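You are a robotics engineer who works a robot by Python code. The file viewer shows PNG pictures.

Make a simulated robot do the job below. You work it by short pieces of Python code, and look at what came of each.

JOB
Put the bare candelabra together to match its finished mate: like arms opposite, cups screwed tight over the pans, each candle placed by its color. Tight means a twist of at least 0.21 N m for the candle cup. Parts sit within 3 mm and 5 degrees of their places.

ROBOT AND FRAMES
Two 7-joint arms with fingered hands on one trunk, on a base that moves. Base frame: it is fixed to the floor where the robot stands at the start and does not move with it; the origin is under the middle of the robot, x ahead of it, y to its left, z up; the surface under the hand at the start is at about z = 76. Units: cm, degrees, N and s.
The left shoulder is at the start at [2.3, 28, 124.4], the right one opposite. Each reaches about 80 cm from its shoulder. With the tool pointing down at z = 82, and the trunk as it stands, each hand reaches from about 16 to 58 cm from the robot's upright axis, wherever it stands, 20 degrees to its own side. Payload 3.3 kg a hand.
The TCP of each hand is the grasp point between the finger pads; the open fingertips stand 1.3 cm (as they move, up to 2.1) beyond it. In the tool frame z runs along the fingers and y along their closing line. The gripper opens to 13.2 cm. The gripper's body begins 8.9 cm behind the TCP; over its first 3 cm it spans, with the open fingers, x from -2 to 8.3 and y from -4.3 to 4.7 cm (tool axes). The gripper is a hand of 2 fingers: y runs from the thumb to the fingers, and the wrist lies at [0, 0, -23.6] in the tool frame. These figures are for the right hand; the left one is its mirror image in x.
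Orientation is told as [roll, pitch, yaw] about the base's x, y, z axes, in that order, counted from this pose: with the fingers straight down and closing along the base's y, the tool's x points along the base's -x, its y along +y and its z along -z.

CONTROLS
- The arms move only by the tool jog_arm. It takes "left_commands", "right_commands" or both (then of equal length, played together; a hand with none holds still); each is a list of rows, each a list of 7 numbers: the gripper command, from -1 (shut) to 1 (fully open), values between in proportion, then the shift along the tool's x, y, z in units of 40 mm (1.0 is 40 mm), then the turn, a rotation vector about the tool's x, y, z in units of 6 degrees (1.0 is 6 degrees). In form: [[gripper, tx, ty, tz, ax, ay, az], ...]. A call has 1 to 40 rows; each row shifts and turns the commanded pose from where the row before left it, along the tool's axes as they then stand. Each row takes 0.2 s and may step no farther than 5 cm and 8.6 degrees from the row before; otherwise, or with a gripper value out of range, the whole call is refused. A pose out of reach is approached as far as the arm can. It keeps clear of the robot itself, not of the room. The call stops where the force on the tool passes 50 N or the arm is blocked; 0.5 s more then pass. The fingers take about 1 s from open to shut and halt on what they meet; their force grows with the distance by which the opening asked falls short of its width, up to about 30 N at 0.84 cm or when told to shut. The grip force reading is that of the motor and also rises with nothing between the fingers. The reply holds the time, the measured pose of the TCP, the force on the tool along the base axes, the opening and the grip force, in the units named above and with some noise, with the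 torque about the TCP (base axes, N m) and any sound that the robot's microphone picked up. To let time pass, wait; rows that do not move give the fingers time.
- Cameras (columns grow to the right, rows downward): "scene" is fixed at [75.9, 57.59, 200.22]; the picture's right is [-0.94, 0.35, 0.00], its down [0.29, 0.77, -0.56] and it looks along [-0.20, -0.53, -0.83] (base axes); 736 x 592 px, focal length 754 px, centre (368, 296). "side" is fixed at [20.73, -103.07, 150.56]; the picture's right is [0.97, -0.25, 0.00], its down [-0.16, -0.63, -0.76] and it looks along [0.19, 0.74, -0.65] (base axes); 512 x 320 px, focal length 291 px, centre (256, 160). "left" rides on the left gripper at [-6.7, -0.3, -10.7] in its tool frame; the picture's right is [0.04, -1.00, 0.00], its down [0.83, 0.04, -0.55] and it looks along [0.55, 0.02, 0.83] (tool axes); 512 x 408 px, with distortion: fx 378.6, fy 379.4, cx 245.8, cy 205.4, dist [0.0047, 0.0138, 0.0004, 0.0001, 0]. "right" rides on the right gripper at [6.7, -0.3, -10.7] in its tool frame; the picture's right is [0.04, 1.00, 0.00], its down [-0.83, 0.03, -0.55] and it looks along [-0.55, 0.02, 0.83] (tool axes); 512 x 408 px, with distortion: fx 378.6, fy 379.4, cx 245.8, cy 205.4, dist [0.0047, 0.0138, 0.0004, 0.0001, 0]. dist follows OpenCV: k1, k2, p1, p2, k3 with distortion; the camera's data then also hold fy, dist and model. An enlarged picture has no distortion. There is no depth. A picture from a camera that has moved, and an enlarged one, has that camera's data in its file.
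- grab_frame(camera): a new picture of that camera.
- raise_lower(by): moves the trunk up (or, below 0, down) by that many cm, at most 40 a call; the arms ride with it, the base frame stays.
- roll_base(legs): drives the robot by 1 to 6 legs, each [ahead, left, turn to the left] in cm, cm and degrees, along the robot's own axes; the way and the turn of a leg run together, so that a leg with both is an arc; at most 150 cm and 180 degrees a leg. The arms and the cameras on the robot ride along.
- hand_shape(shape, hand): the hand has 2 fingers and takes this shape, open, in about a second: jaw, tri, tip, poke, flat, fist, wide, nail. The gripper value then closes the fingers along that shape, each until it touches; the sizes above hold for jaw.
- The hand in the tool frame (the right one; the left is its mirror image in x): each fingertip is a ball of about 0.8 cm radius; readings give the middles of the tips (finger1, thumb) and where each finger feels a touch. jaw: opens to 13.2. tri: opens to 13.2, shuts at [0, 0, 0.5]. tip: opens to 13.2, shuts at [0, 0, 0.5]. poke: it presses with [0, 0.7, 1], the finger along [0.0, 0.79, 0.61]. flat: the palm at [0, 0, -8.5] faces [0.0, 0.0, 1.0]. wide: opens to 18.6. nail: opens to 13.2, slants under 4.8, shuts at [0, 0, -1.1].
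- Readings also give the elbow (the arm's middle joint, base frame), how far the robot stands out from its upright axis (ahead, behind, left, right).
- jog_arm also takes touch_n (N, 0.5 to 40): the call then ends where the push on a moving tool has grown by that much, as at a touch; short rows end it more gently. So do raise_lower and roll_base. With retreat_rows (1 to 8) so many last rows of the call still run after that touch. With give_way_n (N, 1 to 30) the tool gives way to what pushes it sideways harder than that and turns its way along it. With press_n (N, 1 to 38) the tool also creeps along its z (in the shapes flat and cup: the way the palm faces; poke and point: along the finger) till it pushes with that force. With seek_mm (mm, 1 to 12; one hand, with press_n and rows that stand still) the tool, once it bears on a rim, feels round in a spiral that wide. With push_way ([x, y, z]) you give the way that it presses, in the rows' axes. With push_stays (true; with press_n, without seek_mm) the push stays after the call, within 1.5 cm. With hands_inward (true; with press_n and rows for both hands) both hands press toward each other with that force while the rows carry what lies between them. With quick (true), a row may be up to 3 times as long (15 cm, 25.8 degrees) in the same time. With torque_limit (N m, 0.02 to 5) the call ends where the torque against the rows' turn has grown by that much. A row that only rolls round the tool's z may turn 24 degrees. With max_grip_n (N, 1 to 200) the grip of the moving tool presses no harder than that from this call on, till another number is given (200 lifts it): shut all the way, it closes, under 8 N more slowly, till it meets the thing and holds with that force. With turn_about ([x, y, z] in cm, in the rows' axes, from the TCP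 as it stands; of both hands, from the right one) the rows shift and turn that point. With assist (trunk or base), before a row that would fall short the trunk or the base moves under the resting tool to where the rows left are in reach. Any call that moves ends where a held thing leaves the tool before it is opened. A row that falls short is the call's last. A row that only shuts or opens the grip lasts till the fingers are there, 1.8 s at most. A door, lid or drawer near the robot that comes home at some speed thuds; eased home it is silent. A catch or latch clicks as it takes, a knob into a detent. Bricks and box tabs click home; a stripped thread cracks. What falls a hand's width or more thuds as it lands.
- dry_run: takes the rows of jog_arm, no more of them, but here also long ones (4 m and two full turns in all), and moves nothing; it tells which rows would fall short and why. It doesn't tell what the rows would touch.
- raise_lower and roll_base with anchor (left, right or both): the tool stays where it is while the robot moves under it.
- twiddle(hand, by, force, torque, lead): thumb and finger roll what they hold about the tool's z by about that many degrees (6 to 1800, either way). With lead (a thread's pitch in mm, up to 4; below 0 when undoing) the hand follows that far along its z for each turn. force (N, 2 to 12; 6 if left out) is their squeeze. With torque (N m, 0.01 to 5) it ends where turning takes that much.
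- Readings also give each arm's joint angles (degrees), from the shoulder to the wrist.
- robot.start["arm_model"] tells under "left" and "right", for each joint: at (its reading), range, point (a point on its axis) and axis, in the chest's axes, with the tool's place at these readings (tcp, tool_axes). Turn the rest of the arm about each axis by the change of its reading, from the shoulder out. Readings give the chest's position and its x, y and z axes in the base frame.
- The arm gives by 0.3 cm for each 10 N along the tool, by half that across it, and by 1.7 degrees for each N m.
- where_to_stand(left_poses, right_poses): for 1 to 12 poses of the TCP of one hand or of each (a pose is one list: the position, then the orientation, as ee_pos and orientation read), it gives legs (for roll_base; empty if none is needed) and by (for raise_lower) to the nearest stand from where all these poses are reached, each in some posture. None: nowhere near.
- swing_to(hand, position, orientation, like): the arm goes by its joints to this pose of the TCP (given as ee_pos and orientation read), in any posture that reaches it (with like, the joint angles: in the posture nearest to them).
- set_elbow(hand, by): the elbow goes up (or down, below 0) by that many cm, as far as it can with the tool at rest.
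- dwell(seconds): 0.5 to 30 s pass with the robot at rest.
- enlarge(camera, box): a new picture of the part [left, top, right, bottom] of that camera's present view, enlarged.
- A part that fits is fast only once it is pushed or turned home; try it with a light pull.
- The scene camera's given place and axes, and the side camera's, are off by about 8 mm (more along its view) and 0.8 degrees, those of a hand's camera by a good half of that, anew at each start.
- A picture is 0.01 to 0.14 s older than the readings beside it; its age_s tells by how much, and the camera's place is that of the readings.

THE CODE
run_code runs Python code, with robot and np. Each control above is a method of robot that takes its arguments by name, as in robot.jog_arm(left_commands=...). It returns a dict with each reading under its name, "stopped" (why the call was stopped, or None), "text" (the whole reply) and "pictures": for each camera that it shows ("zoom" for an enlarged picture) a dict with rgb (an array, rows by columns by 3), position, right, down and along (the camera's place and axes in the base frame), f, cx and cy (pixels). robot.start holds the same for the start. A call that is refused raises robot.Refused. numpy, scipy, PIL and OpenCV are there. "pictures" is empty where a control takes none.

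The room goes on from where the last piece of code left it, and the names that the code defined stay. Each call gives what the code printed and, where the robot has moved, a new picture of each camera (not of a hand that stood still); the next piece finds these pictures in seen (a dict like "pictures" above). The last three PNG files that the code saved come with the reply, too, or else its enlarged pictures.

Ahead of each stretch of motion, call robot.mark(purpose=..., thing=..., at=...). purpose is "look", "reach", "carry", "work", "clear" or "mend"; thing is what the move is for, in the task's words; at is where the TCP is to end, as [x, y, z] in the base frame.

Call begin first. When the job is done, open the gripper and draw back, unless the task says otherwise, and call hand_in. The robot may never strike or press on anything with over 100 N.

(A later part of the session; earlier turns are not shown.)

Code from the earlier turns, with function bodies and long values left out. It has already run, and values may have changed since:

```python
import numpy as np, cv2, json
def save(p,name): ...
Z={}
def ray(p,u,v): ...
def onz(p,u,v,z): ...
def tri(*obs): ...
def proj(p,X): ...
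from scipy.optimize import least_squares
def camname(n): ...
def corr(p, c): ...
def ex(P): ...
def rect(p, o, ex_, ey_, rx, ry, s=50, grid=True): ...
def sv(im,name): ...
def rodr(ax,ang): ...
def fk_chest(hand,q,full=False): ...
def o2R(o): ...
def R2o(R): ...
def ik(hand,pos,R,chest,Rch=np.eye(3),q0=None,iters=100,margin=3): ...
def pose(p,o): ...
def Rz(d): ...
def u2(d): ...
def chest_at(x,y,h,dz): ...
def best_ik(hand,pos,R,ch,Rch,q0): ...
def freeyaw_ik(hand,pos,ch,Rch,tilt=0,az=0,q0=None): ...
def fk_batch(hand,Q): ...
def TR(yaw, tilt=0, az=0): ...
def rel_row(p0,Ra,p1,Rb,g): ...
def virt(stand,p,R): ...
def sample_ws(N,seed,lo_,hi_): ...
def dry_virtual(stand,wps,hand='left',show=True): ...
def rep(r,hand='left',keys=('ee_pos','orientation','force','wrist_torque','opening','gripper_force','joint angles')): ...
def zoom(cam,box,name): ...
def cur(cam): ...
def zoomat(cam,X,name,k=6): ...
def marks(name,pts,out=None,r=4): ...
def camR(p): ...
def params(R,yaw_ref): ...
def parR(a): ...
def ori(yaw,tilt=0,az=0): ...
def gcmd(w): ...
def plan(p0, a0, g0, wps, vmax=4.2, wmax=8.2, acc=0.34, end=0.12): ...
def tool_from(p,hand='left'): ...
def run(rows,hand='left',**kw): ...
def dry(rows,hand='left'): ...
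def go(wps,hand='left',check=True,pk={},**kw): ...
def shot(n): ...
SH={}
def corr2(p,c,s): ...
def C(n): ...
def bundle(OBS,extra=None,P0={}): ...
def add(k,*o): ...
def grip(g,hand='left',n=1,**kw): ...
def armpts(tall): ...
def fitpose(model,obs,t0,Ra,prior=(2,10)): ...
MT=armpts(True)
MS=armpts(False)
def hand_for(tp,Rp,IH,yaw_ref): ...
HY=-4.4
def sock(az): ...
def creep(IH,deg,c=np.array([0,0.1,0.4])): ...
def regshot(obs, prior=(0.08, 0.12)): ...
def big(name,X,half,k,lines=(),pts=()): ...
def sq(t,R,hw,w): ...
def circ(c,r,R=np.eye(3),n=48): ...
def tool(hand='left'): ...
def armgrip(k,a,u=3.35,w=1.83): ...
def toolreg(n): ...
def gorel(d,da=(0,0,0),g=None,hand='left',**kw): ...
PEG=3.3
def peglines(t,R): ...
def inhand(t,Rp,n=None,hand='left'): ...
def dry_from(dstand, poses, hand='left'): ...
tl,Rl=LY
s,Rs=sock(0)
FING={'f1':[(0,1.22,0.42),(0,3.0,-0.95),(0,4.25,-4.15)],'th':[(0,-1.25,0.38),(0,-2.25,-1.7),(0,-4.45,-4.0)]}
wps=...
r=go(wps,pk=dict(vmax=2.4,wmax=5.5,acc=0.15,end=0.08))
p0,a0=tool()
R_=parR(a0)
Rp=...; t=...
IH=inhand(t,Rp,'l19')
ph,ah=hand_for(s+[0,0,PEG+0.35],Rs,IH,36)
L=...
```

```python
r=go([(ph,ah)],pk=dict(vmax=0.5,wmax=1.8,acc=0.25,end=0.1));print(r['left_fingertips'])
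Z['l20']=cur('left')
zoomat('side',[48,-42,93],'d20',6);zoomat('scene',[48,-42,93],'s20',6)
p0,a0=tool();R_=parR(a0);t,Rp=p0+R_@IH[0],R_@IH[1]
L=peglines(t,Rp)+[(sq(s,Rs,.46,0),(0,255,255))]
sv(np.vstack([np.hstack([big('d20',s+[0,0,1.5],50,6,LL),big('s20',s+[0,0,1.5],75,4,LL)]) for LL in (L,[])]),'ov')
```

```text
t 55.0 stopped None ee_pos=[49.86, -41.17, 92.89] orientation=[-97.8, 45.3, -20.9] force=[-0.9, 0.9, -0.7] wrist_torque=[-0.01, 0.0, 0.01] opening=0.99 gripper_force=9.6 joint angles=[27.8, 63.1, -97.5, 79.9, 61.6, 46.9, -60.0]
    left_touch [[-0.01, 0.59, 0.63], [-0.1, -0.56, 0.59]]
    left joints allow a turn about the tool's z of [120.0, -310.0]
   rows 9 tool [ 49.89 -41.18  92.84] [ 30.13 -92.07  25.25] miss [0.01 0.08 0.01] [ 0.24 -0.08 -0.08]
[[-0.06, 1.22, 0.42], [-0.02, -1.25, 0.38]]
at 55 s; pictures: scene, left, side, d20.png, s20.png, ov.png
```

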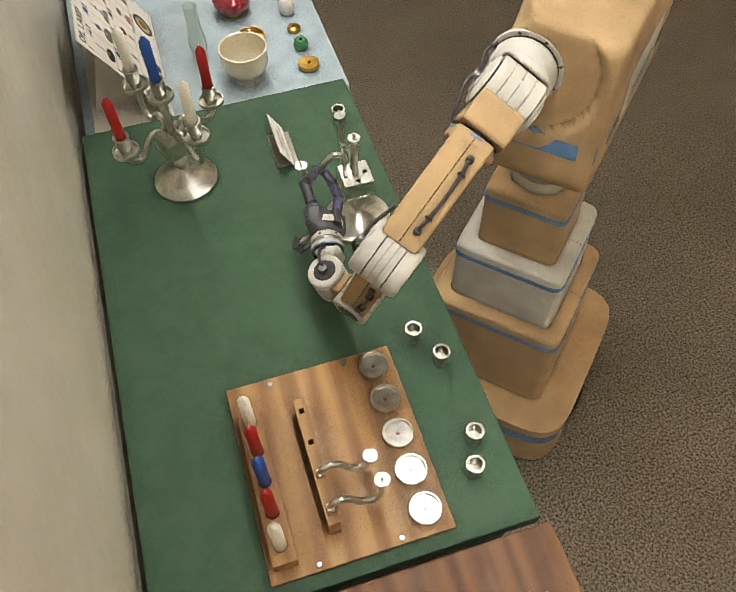

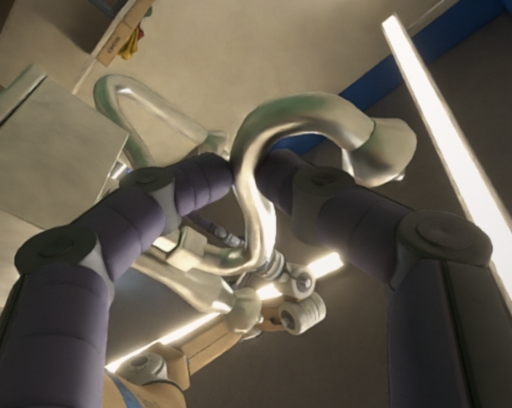

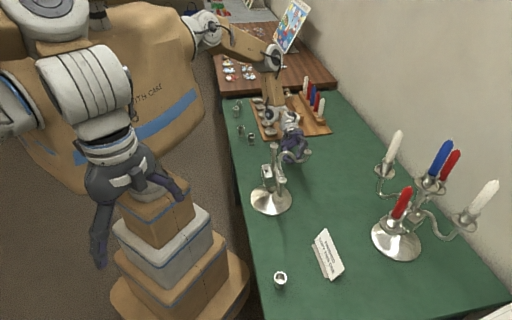

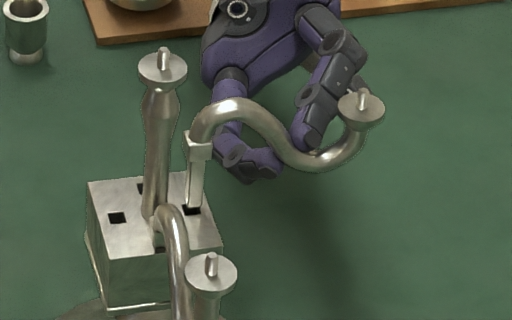

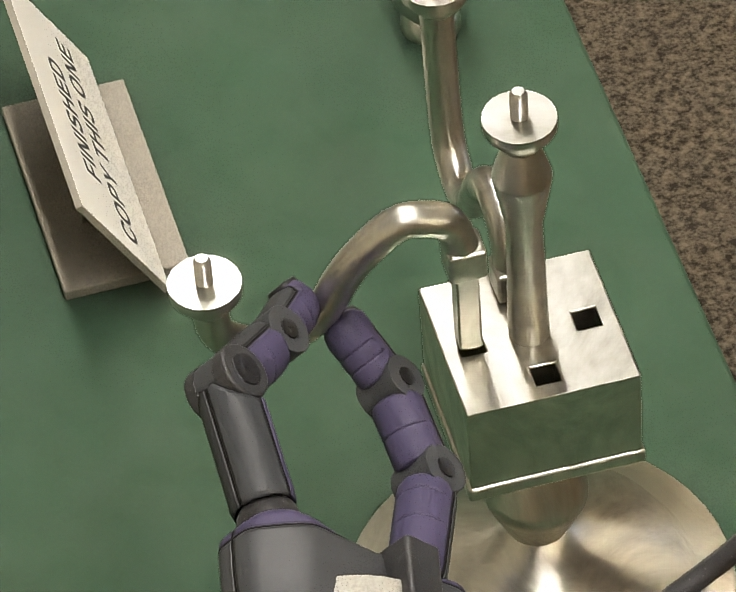

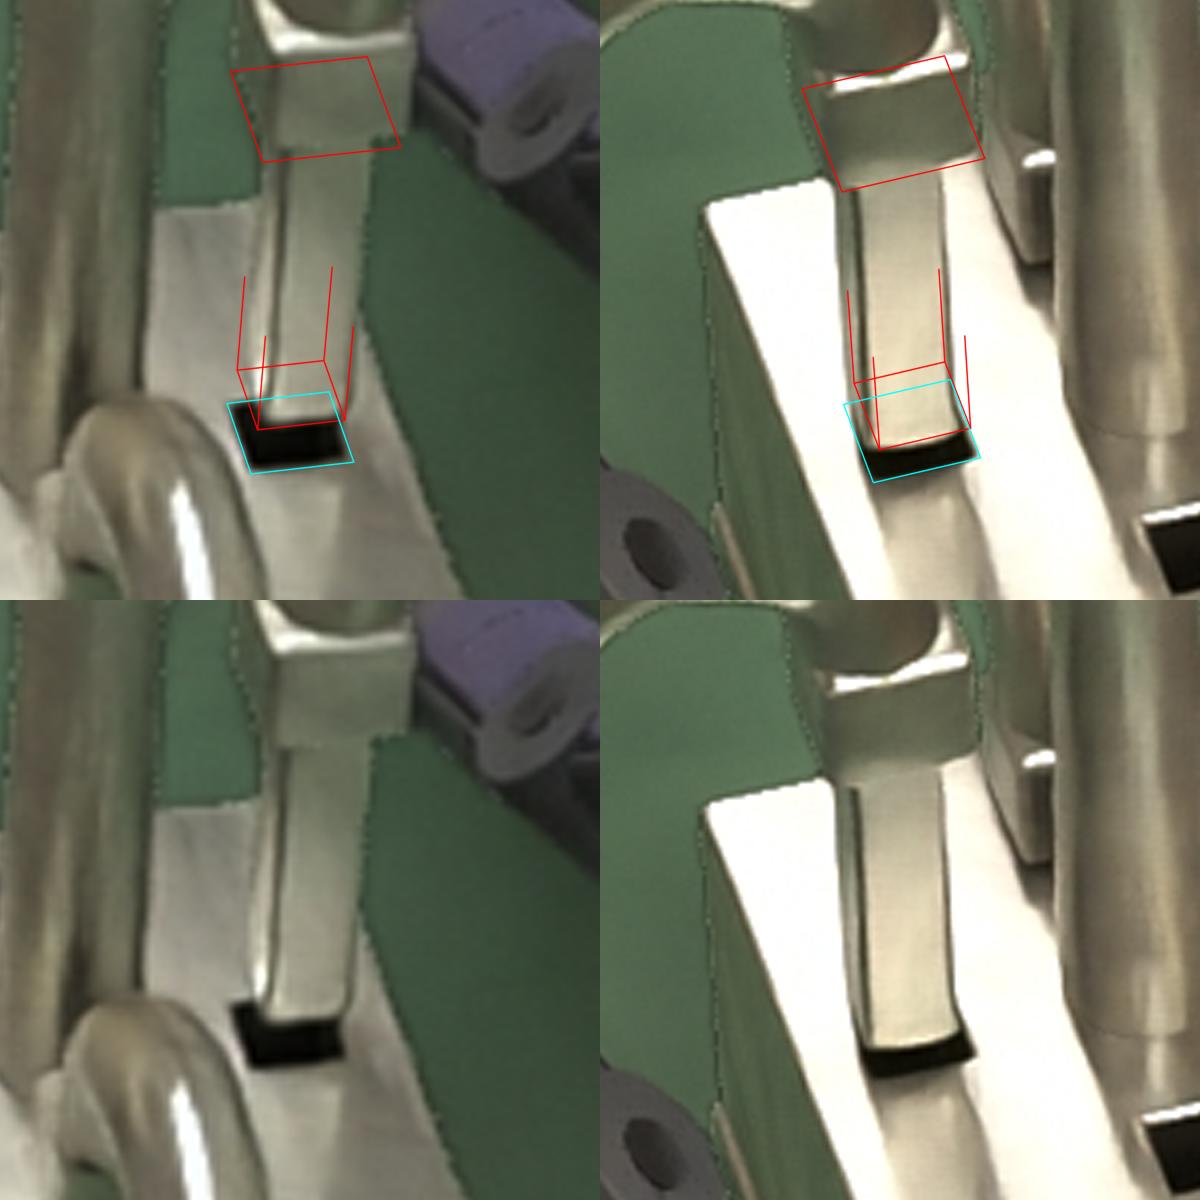

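```python
def solve_pt(obs,X0):
    # obs: (name,u,v,offset): the point X+offset is seen at (u,v)
    f=lambda x:np.concatenate([proj(C(n),x+np.asarray(o))-[u,v] for n,u,v,o in obs])
    s_=least_squares(f,X0);return s_.x,s_.fun
vv=Rs[:,1]
hd=proj(C('d20'),s-0.46*vv);hs=proj(C('s20'),s+0.46*vv)
X,e=solve_pt([('d20',hd[0]+0.5,hd[1]-7.8,-0.39*vv),('s20',hs[0]-2.25,hs[1]-7.25,0.39*vv)],s);print(X-s,e)
d=s-X
r=go([(p0+[d[0],d[1],d[2]+0.15],None),(p0+[d[0],d[1],d[2]-1.0],None)],pk=dict(vmax=0.3,acc=0.3),touch_n=2.5);print(r['left_fingertips'])
Z['l21']=cur('left')
zoomat('side',[48,-42,93],'d21',6);zoomat('scene',[48,-42,93],'s21',6)
sv(np.hstack([big('d21',s+[0,0,1.5],50,6),big('s21',s+[0,0,1.5],75,4)]),'ov')
```

```text
[0.07 0.09 0.39] [ 0.34  0.01  0.21 -0.  ]
t 57.3 stopped None ee_pos=[49.94, -41.34, 91.33] orientation=[-97.8, 45.2, -21.1] force=[-0.3, 0.0, -0.9] wrist_torque=[0.02, -0.01, 0.01] opening=0.99 gripper_force=10.0 joint angles=[25.5, 59.9, -95.4, 75.0, 62.9, 48.2, -58.4]
    left_touch [[-0.11, 0.59, 0.66], [-0.16, -0.69, 0.58]]
    left joints allow a turn about the tool's z of [120.0, -310.0]
   rows 9 tool [ 49.85 -41.27  91.4 ] [ 29.95 -92.02  25.52] miss [ 0.03  0.01 -0.04] [-0.18  0.05  0.27]
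[[-0.06, 1.22, 0.42], [-0.02, -1.25, 0.38]]
at 57 s; pictures: scene, left, side, d21.png, s21.png, ov.png
```

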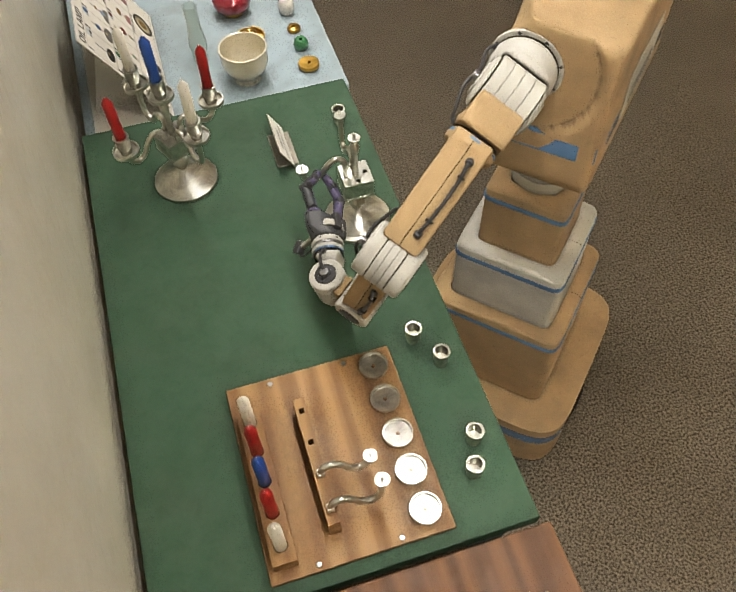

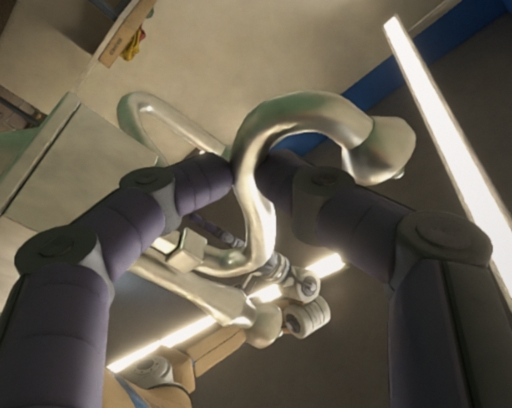

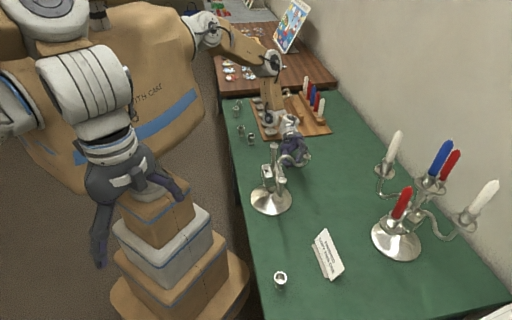

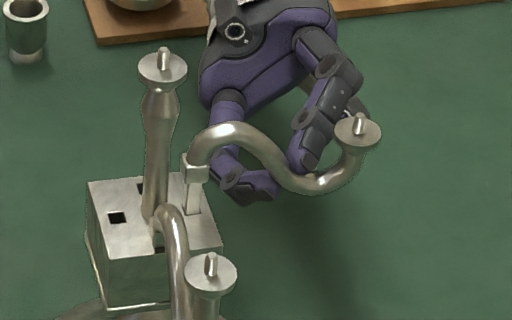

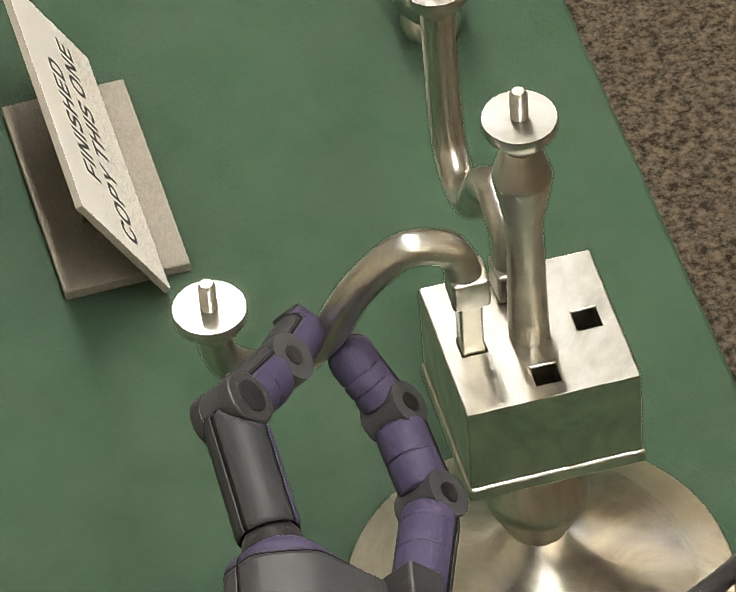

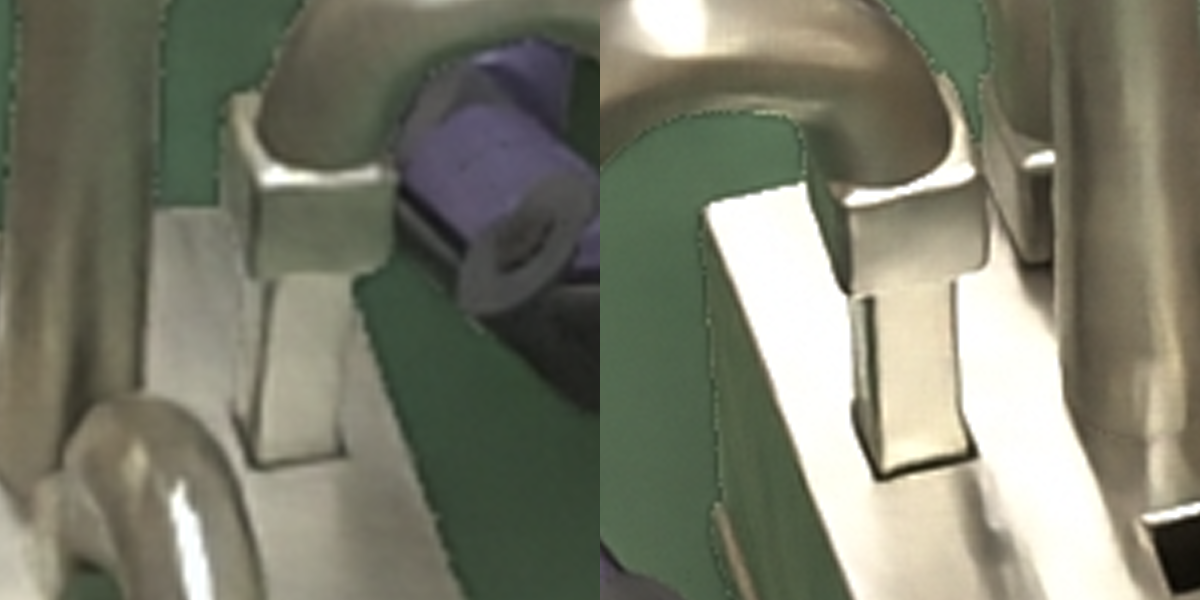

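```python
r=gorel([0,0,-2.4],pk=dict(vmax=0.5),touch_n=2.5);print(r['left_fingertips'])
zoomat('side',[48,-42,93],'d22',6);zoomat('scene',[48,-42,93],'s22',6)
sv(np.hstack([big('d22',s+[0,0,1.5],50,6),big('s22',s+[0,0,1.5],75,4)]),'ov')
```

```text
t 59.1 stopped stopped in row 7 (left hand): the force on the tool changed by as much as was asked; the commanded pose now lies on the row's line, as far along as the tool got ee_pos=[49.93, -41.35, 89.8] orientation=[-97.8, 45.2, -21.1] force=[-0.3, 0.8, -0.3] wrist_torque=[-0.01, -0.04, 0.02] opening=0.92 gripper_force=10.3 joint angles=[22.5, 56.2, -92.1, 68.8, 64.5, 50.7, -56.0]
    left_touch [[0.0, 0.55, 0.64], [-0.12, -0.56, 0.68]]
    left joints allow a turn about the tool's z of [130.0, -320.0]
    stopped in row 7 (left hand) the force on the tool changed by as much as was asked; the commanded pose now lies on the row's line, as far along as the tool got
   rows 8 tool [ 49.93 -41.34  89.75] [ 29.95 -92.    25.5 ] miss [ 0.07 -0.07  0.75] [-0.    0.02 -0.01]
[[0.0, 1.13, 0.49], [-0.02, -1.25, 0.38]]
at 59 s; pictures: scene, left, side, d22.png, s22.png, ov.png
```

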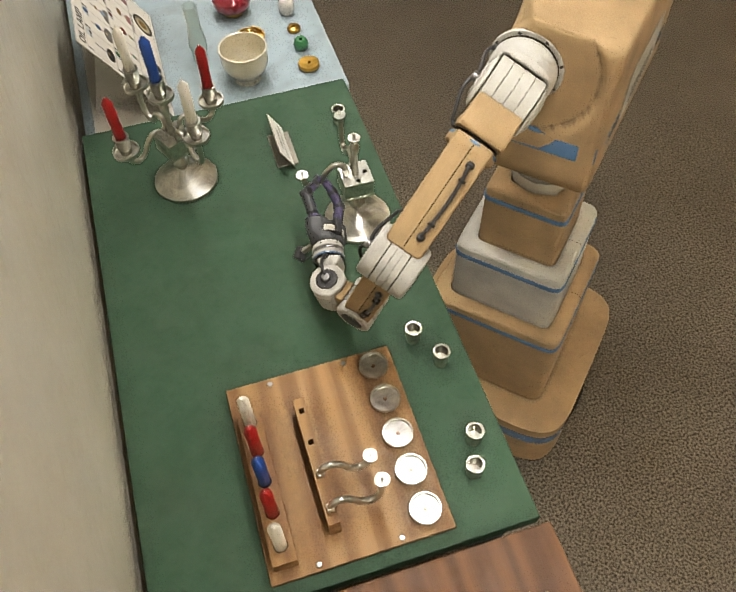

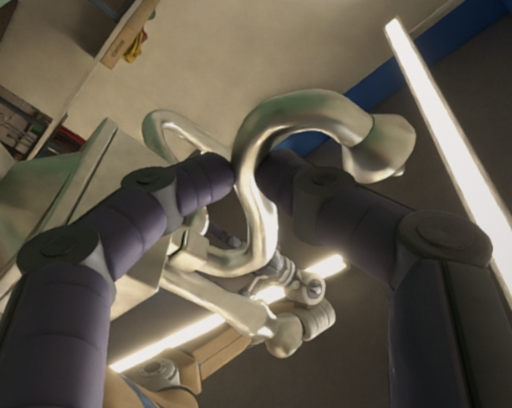

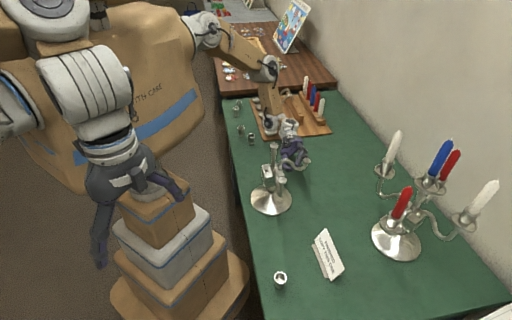

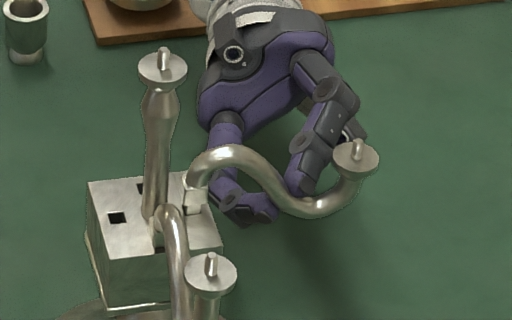

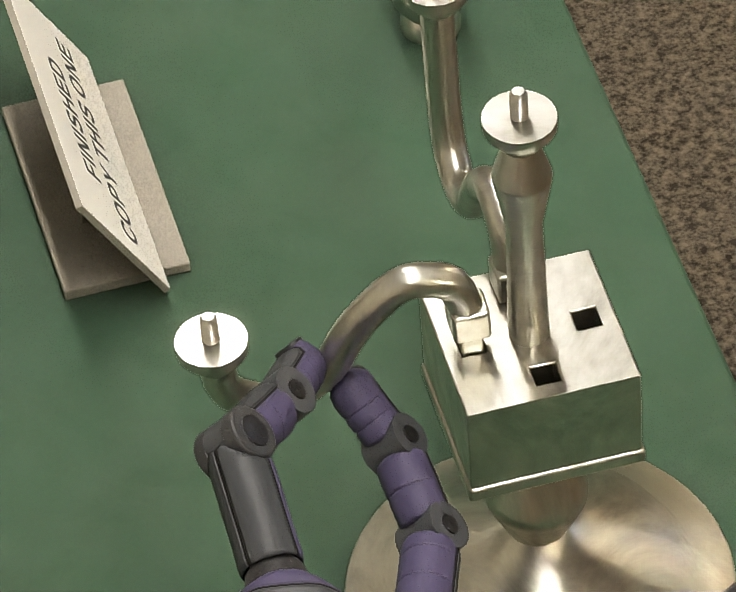

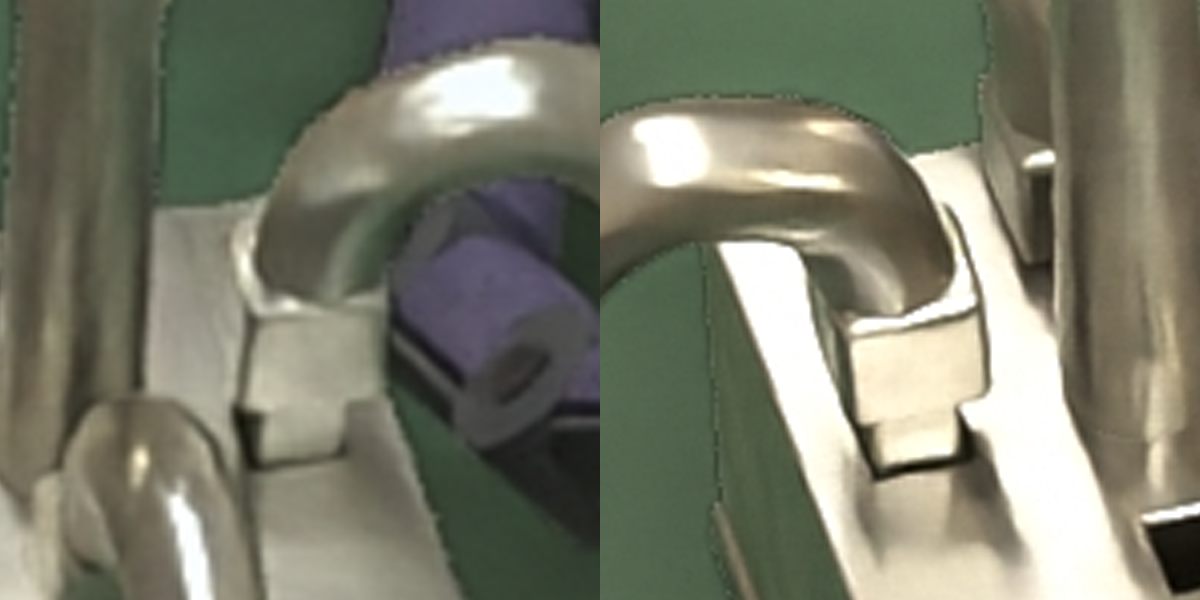

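```python
p0,a0=tool();R_=parR(a0)
t,Rp=fitpose(MS,[('co+','s22',457,320),('ci+','s22',488,313),('bo+','s22',459,345),('bi+','s22',490,338),('tip','s22',208,317),('disc','s22',211,339),
 ('ci-','d22',186,192),('co-','d22',206,189),('bi-','d22',184,209),('bo-','d22',206,206),('tip','d22',358,143),('disc','d22',356,157)],p0+R_@IH[0],R_@IH[1],prior=(5,30))
print(t-s,t+Rp@[0,0,-PEG]-s)
IH=inhand(t,Rp)
ph,ah=hand_for(s+[0,0,t[2]-s[2]],Rs,IH,30);print(ph-p0,ah-a0)
```

```text
res [('co+', 's22', [-2.1, 0.7]), ('ci+', 's22', [0.7, 0.5]), ('bo+', 's22', [-2.1, -0.6]), ('bi+', 's22', [0.5, -0.7]), ('tip', 's22', [0.3, -0.9]), ('disc', 's22', [0.7, 0.9]), ('ci-', 'd22', [-0.7, 0.4]), ('co-', 'd22', [0.9, 1.5]), ('bi-', 'd22', [-0.2, -1.7]), ('bo-', 'd22', [-0.7, -0.6]), ('tip', 'd22', [0.1, -0.5]), ('disc', 'd22', [-0.7, 0.6])]
  pose [ 44.81 -41.54  90.52] ypr [-6.03  0.27  2.09]
[ 0.01 -0.01  0.62] [ 0.01  0.12 -2.68]
[-0.02  0.12 -0.  ] [ 0.95 -2.62 -2.03]
at 59 s; pictures: none, as the robot has not moved
```

```python
r=go([(ph-[0,0,0.1],ah),(ph-[0,0,0.72],ah)],pk=dict(vmax=0.25,wmax=1.2,acc=0.3),touch_n=3.5);print(r['left_fingertips'])
zoomat('side',[48,-42,93],'d23',6);zoomat('scene',[48,-42,93],'s23',6)
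sv(np.hstack([big('d23',s+[0,0,1.5],50,6),big('s23',s+[0,0,1.5],75,4)]),'ov')
```

```text
t 60.4 stopped stopped in row 4 (left hand): the force on the tool changed by as much as was asked; the commanded pose now lies on the row's line, as far along as the tool got ee_pos=[49.71, -41.03, 89.86] orientation=[-99.0, 45.0, -21.1] force=[0.1, 5.1, 0.3] wrist_torque=[0.0, 0.01, 0.01] opening=0.61 gripper_force=5.6 joint angles=[20.9, 55.5, -90.8, 68.1, 65.9, 50.8, -55.4]
    left_touch [[-0.07, 0.48, 0.94], [-0.1, -0.4, 0.82]]
    left joints allow a turn about the tool's z of [130.0, -320.0]
    stopped in row 4 (left hand) the force on the tool changed by as much as was asked; the commanded pose now lies on the row's line, as far along as the tool got
   rows 9 tool [ 49.78 -41.03  89.78] [ 30.67 -93.17  24.37] miss [-0.14  0.18  0.76] [-0.22  1.44  0.9 ]
[[0.04, 0.77, 0.39], [-0.02, -0.67, 0.31]]
at 60 s; pictures: scene, left, side, d23.png, s23.png, ov.png
```

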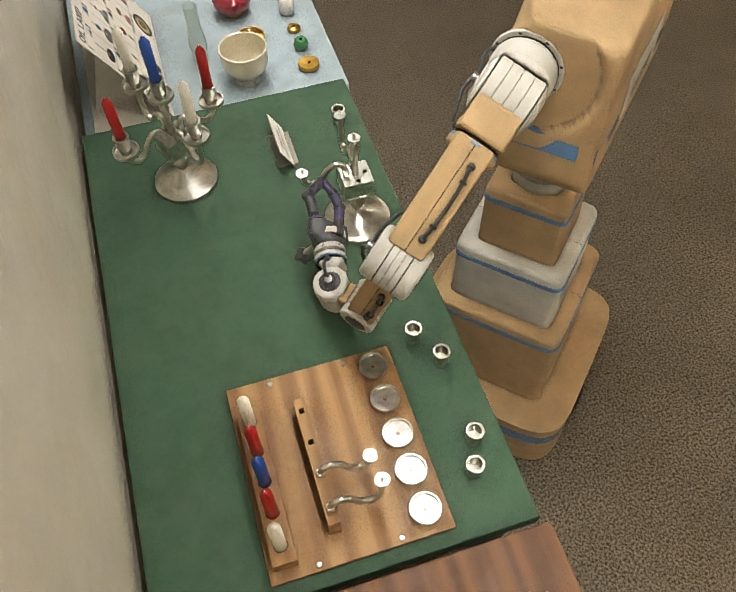

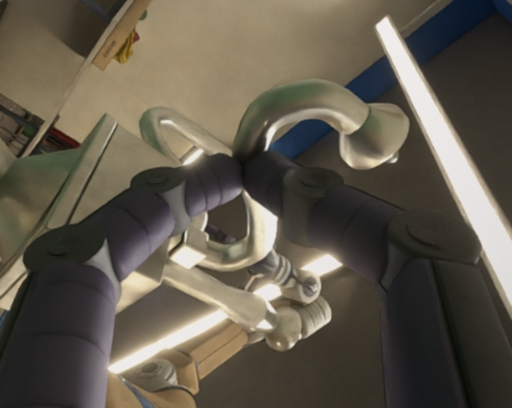

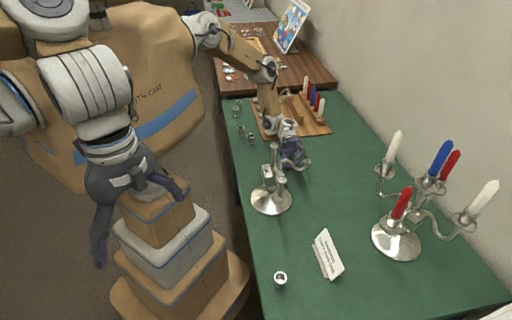

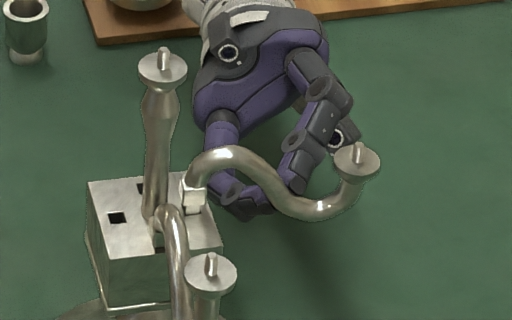

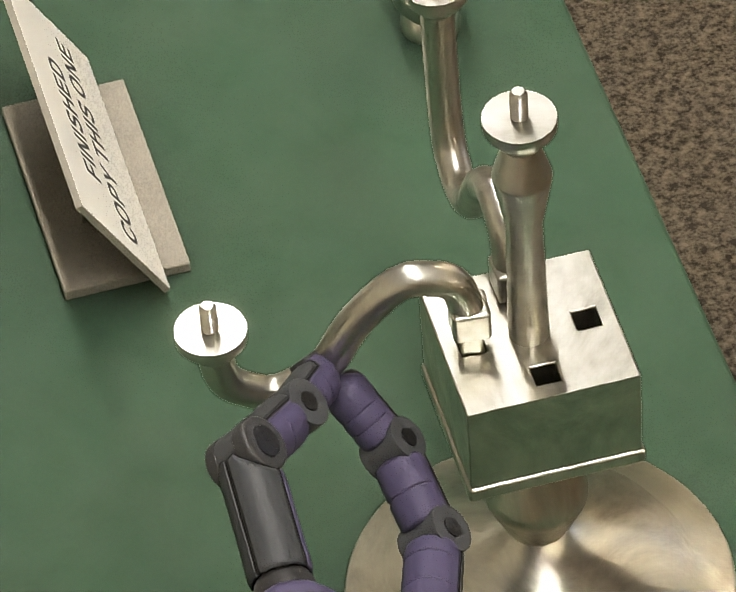

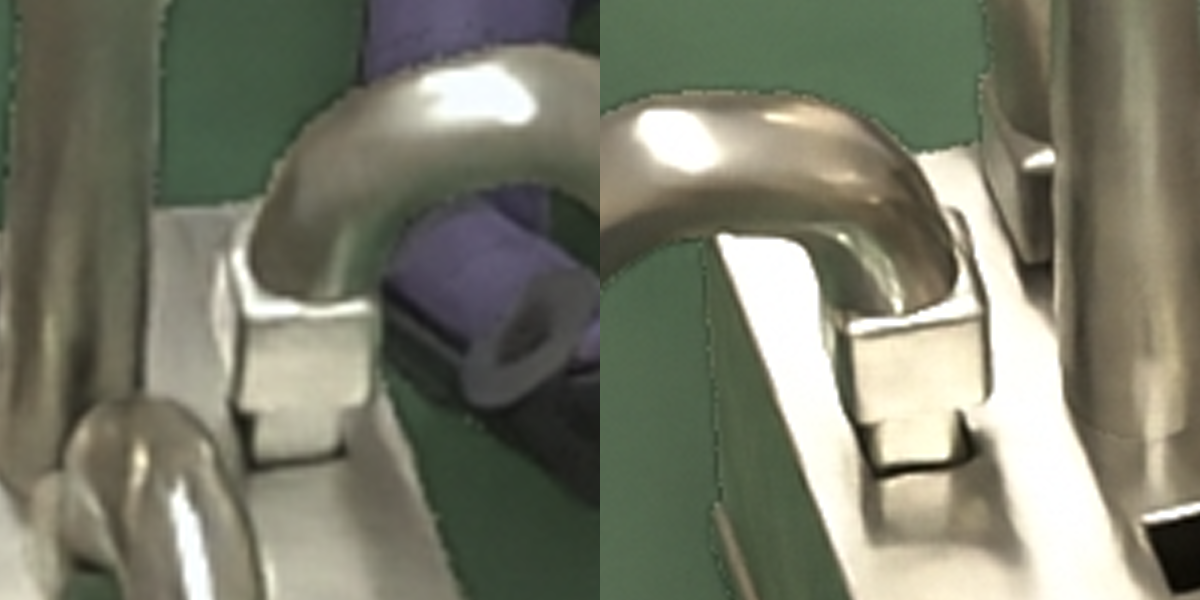

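```python
robot.mark(purpose='clear',thing='first short arm',at=[51,-37,90])
r=run([[gcmd(1.6),0,0,-0.1,0,0,0],[gcmd(1.9),0,0,-0.2,0,0,0],[gcmd(2.0),0,0,-0.2,0,0,0]])
zoomat('side',[48,-42,93],'d24',6);zoomat('scene',[48,-42,93],'s24',6)
sv(np.hstack([big('d24',s+[0,0,1.5],50,6),big('s24',s+[0,0,1.5],75,4)]),'ov')
```

```text
t 61.5 stopped None ee_pos=[50.25, -39.38, 89.58] orientation=[-99.7, 44.7, -21.1] force=[-0.5, 0.0, -0.4] wrist_torque=[0.0, 0.01, -0.01] opening=1.98 gripper_force=0.0 joint angles=[16.3, 54.6, -85.8, 64.0, 69.5, 54.4, -51.8]
    left joints allow a turn about the tool's z of [130.0, -320.0]
at 61 s; pictures: scene, left, side, d24.png, s24.png, ov.png
```

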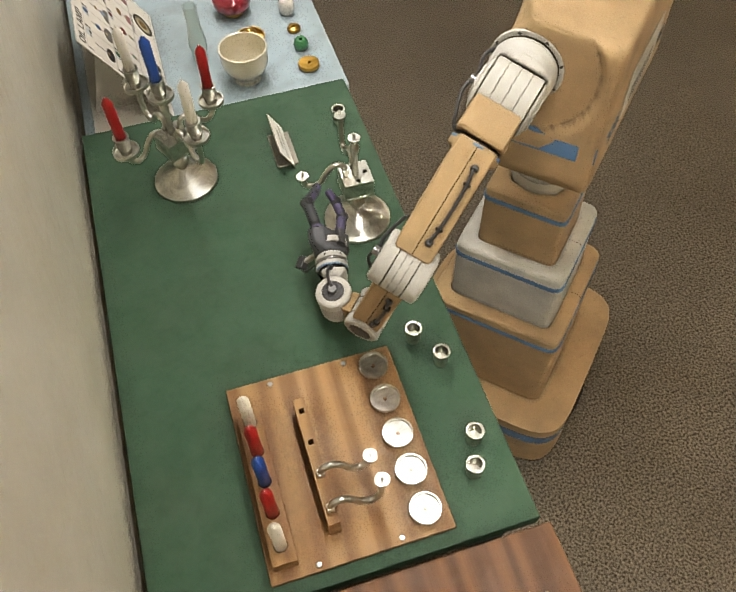

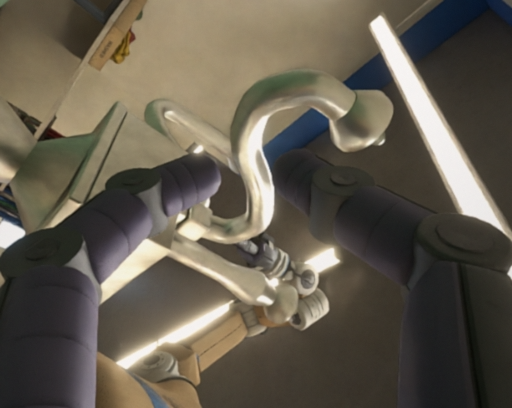

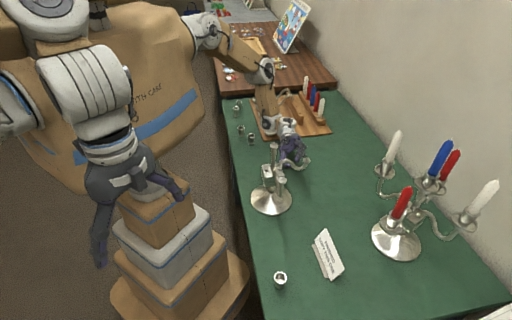

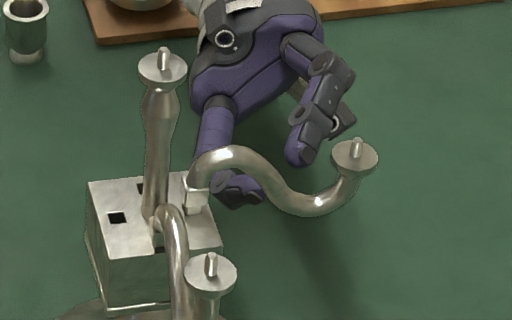

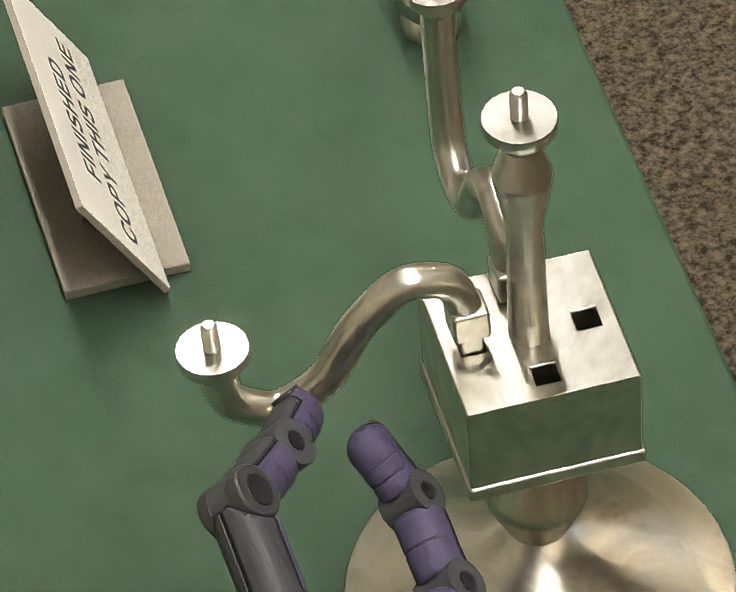

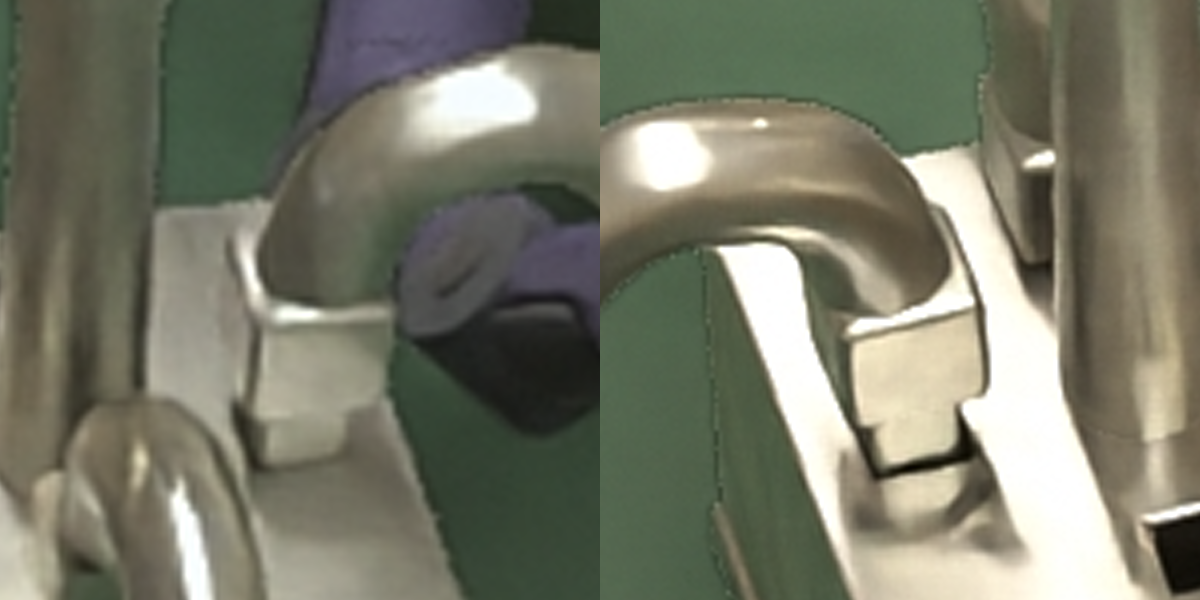

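```python
hp=s+1.25*Rs[:,0];av=ori(HY)
robot.mark(purpose='work',thing='press the first short arm home',at=[float(hp[0]),float(hp[1]),94.1])
p0,a0=tool()
r=go([((51,-37.3,92.5),a0+0.15*(av-a0),gcmd(1.5)),((49,-38.5,97.3),a0+0.65*(av-a0),-1),(np.r_[hp[:2]+[0.3,0.1],96.6],av),(np.r_[hp[:2],95.6],av)],pk=dict(vmax=2.5,wmax=8))
if r:
    Z['l25']=cur('left');zoomat('side',[46,-42,94],'d25',6);zoomat('scene',[46,-42,94],'s25',6)
```

```text
t 66.1 stopped None ee_pos=[46.19, -41.7, 95.6] orientation=[-0.2, -0.1, -4.3] force=[0.3, -0.1, -0.4] wrist_torque=[0.02, 0.03, 0.01] opening=0.0 gripper_force=9.8 joint angles=[105.0, 39.3, -104.0, 120.0, -80.1, 6.6, -55.0]
    left joints allow a turn about the tool's z of [120.0, -220.0]
   rows 17 tool [ 46.07 -41.67  95.59] [-4.29 -0.2  -0.09] miss [ 0.02 -0.04 -0.01] [ 0.11 -0.2  -0.09]
at 66 s; pictures: scene, left, side, d25.png, s25.png
```

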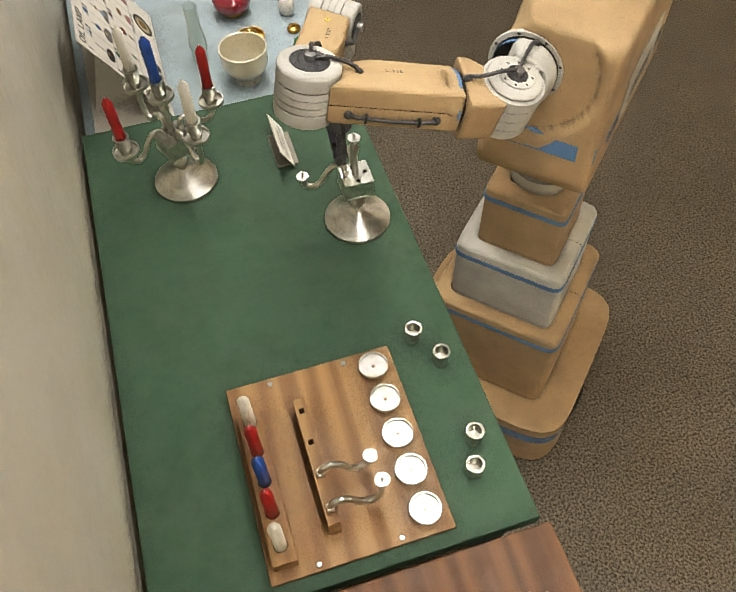

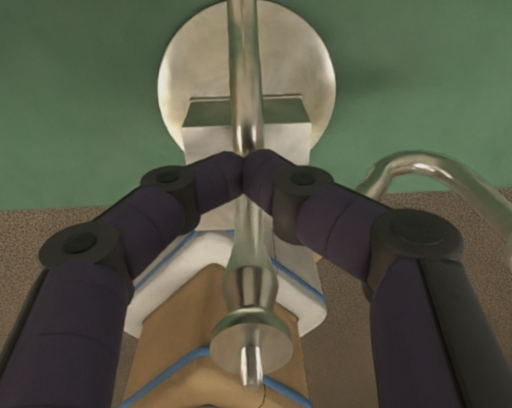

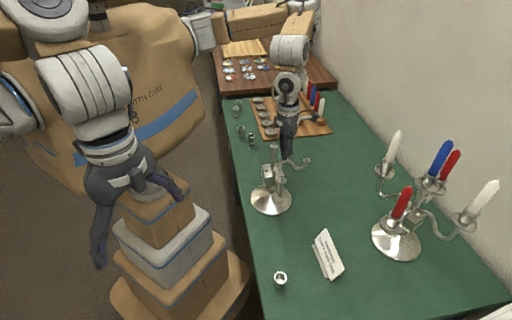

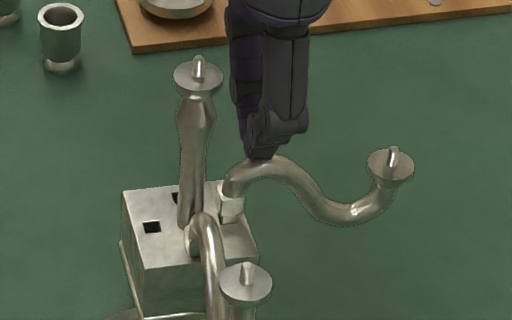

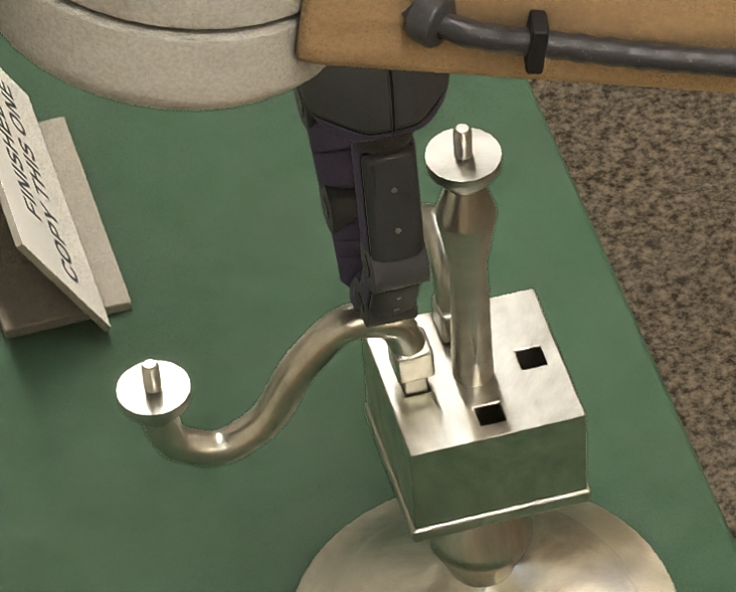

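```python
p0,a0=tool()
r=go([(np.r_[p0[:2],93.7],None)],pk=dict(vmax=0.4),touch_n=10)
zoomat('side',[46,-42,94],'d26',6);zoomat('scene',[46,-42,94],'s26',6)
sv(np.hstack([big('d26',s+[0,0,1.5],50,6),big('s26',s+[0,0,1.5],75,4)]),'ov')
```

```text
t 68.7 stopped stopped in row 8 (left hand): the force on the tool changed by as much as was asked; the commanded pose now lies on the row's line, as far along as the tool got ee_pos=[46.19, -41.72, 94.14] orientation=[-0.1, -0.1, -4.3] force=[-0.3, 2.0, 3.6] wrist_torque=[0.02, 0.0, -0.01] opening=0.0 gripper_force=9.9 joint angles=[109.5, 36.7, -116.4, 119.5, -69.7, 5.4, -54.6]
    left joints allow a turn about the tool's z of [120.0, -230.0]
    stopped in row 8 (left hand) the force on the tool changed by as much as was asked; the commanded pose now lies on the row's line, as far along as the tool got
   rows 8 tool [ 46.17 -41.69  94.09] [-4.25 -0.17 -0.12] miss [ 0.1  -0.02  0.39] [ 0.04  0.03 -0.03]
at 69 s; pictures: scene, left, side, d26.png, s26.png, ov.png
```

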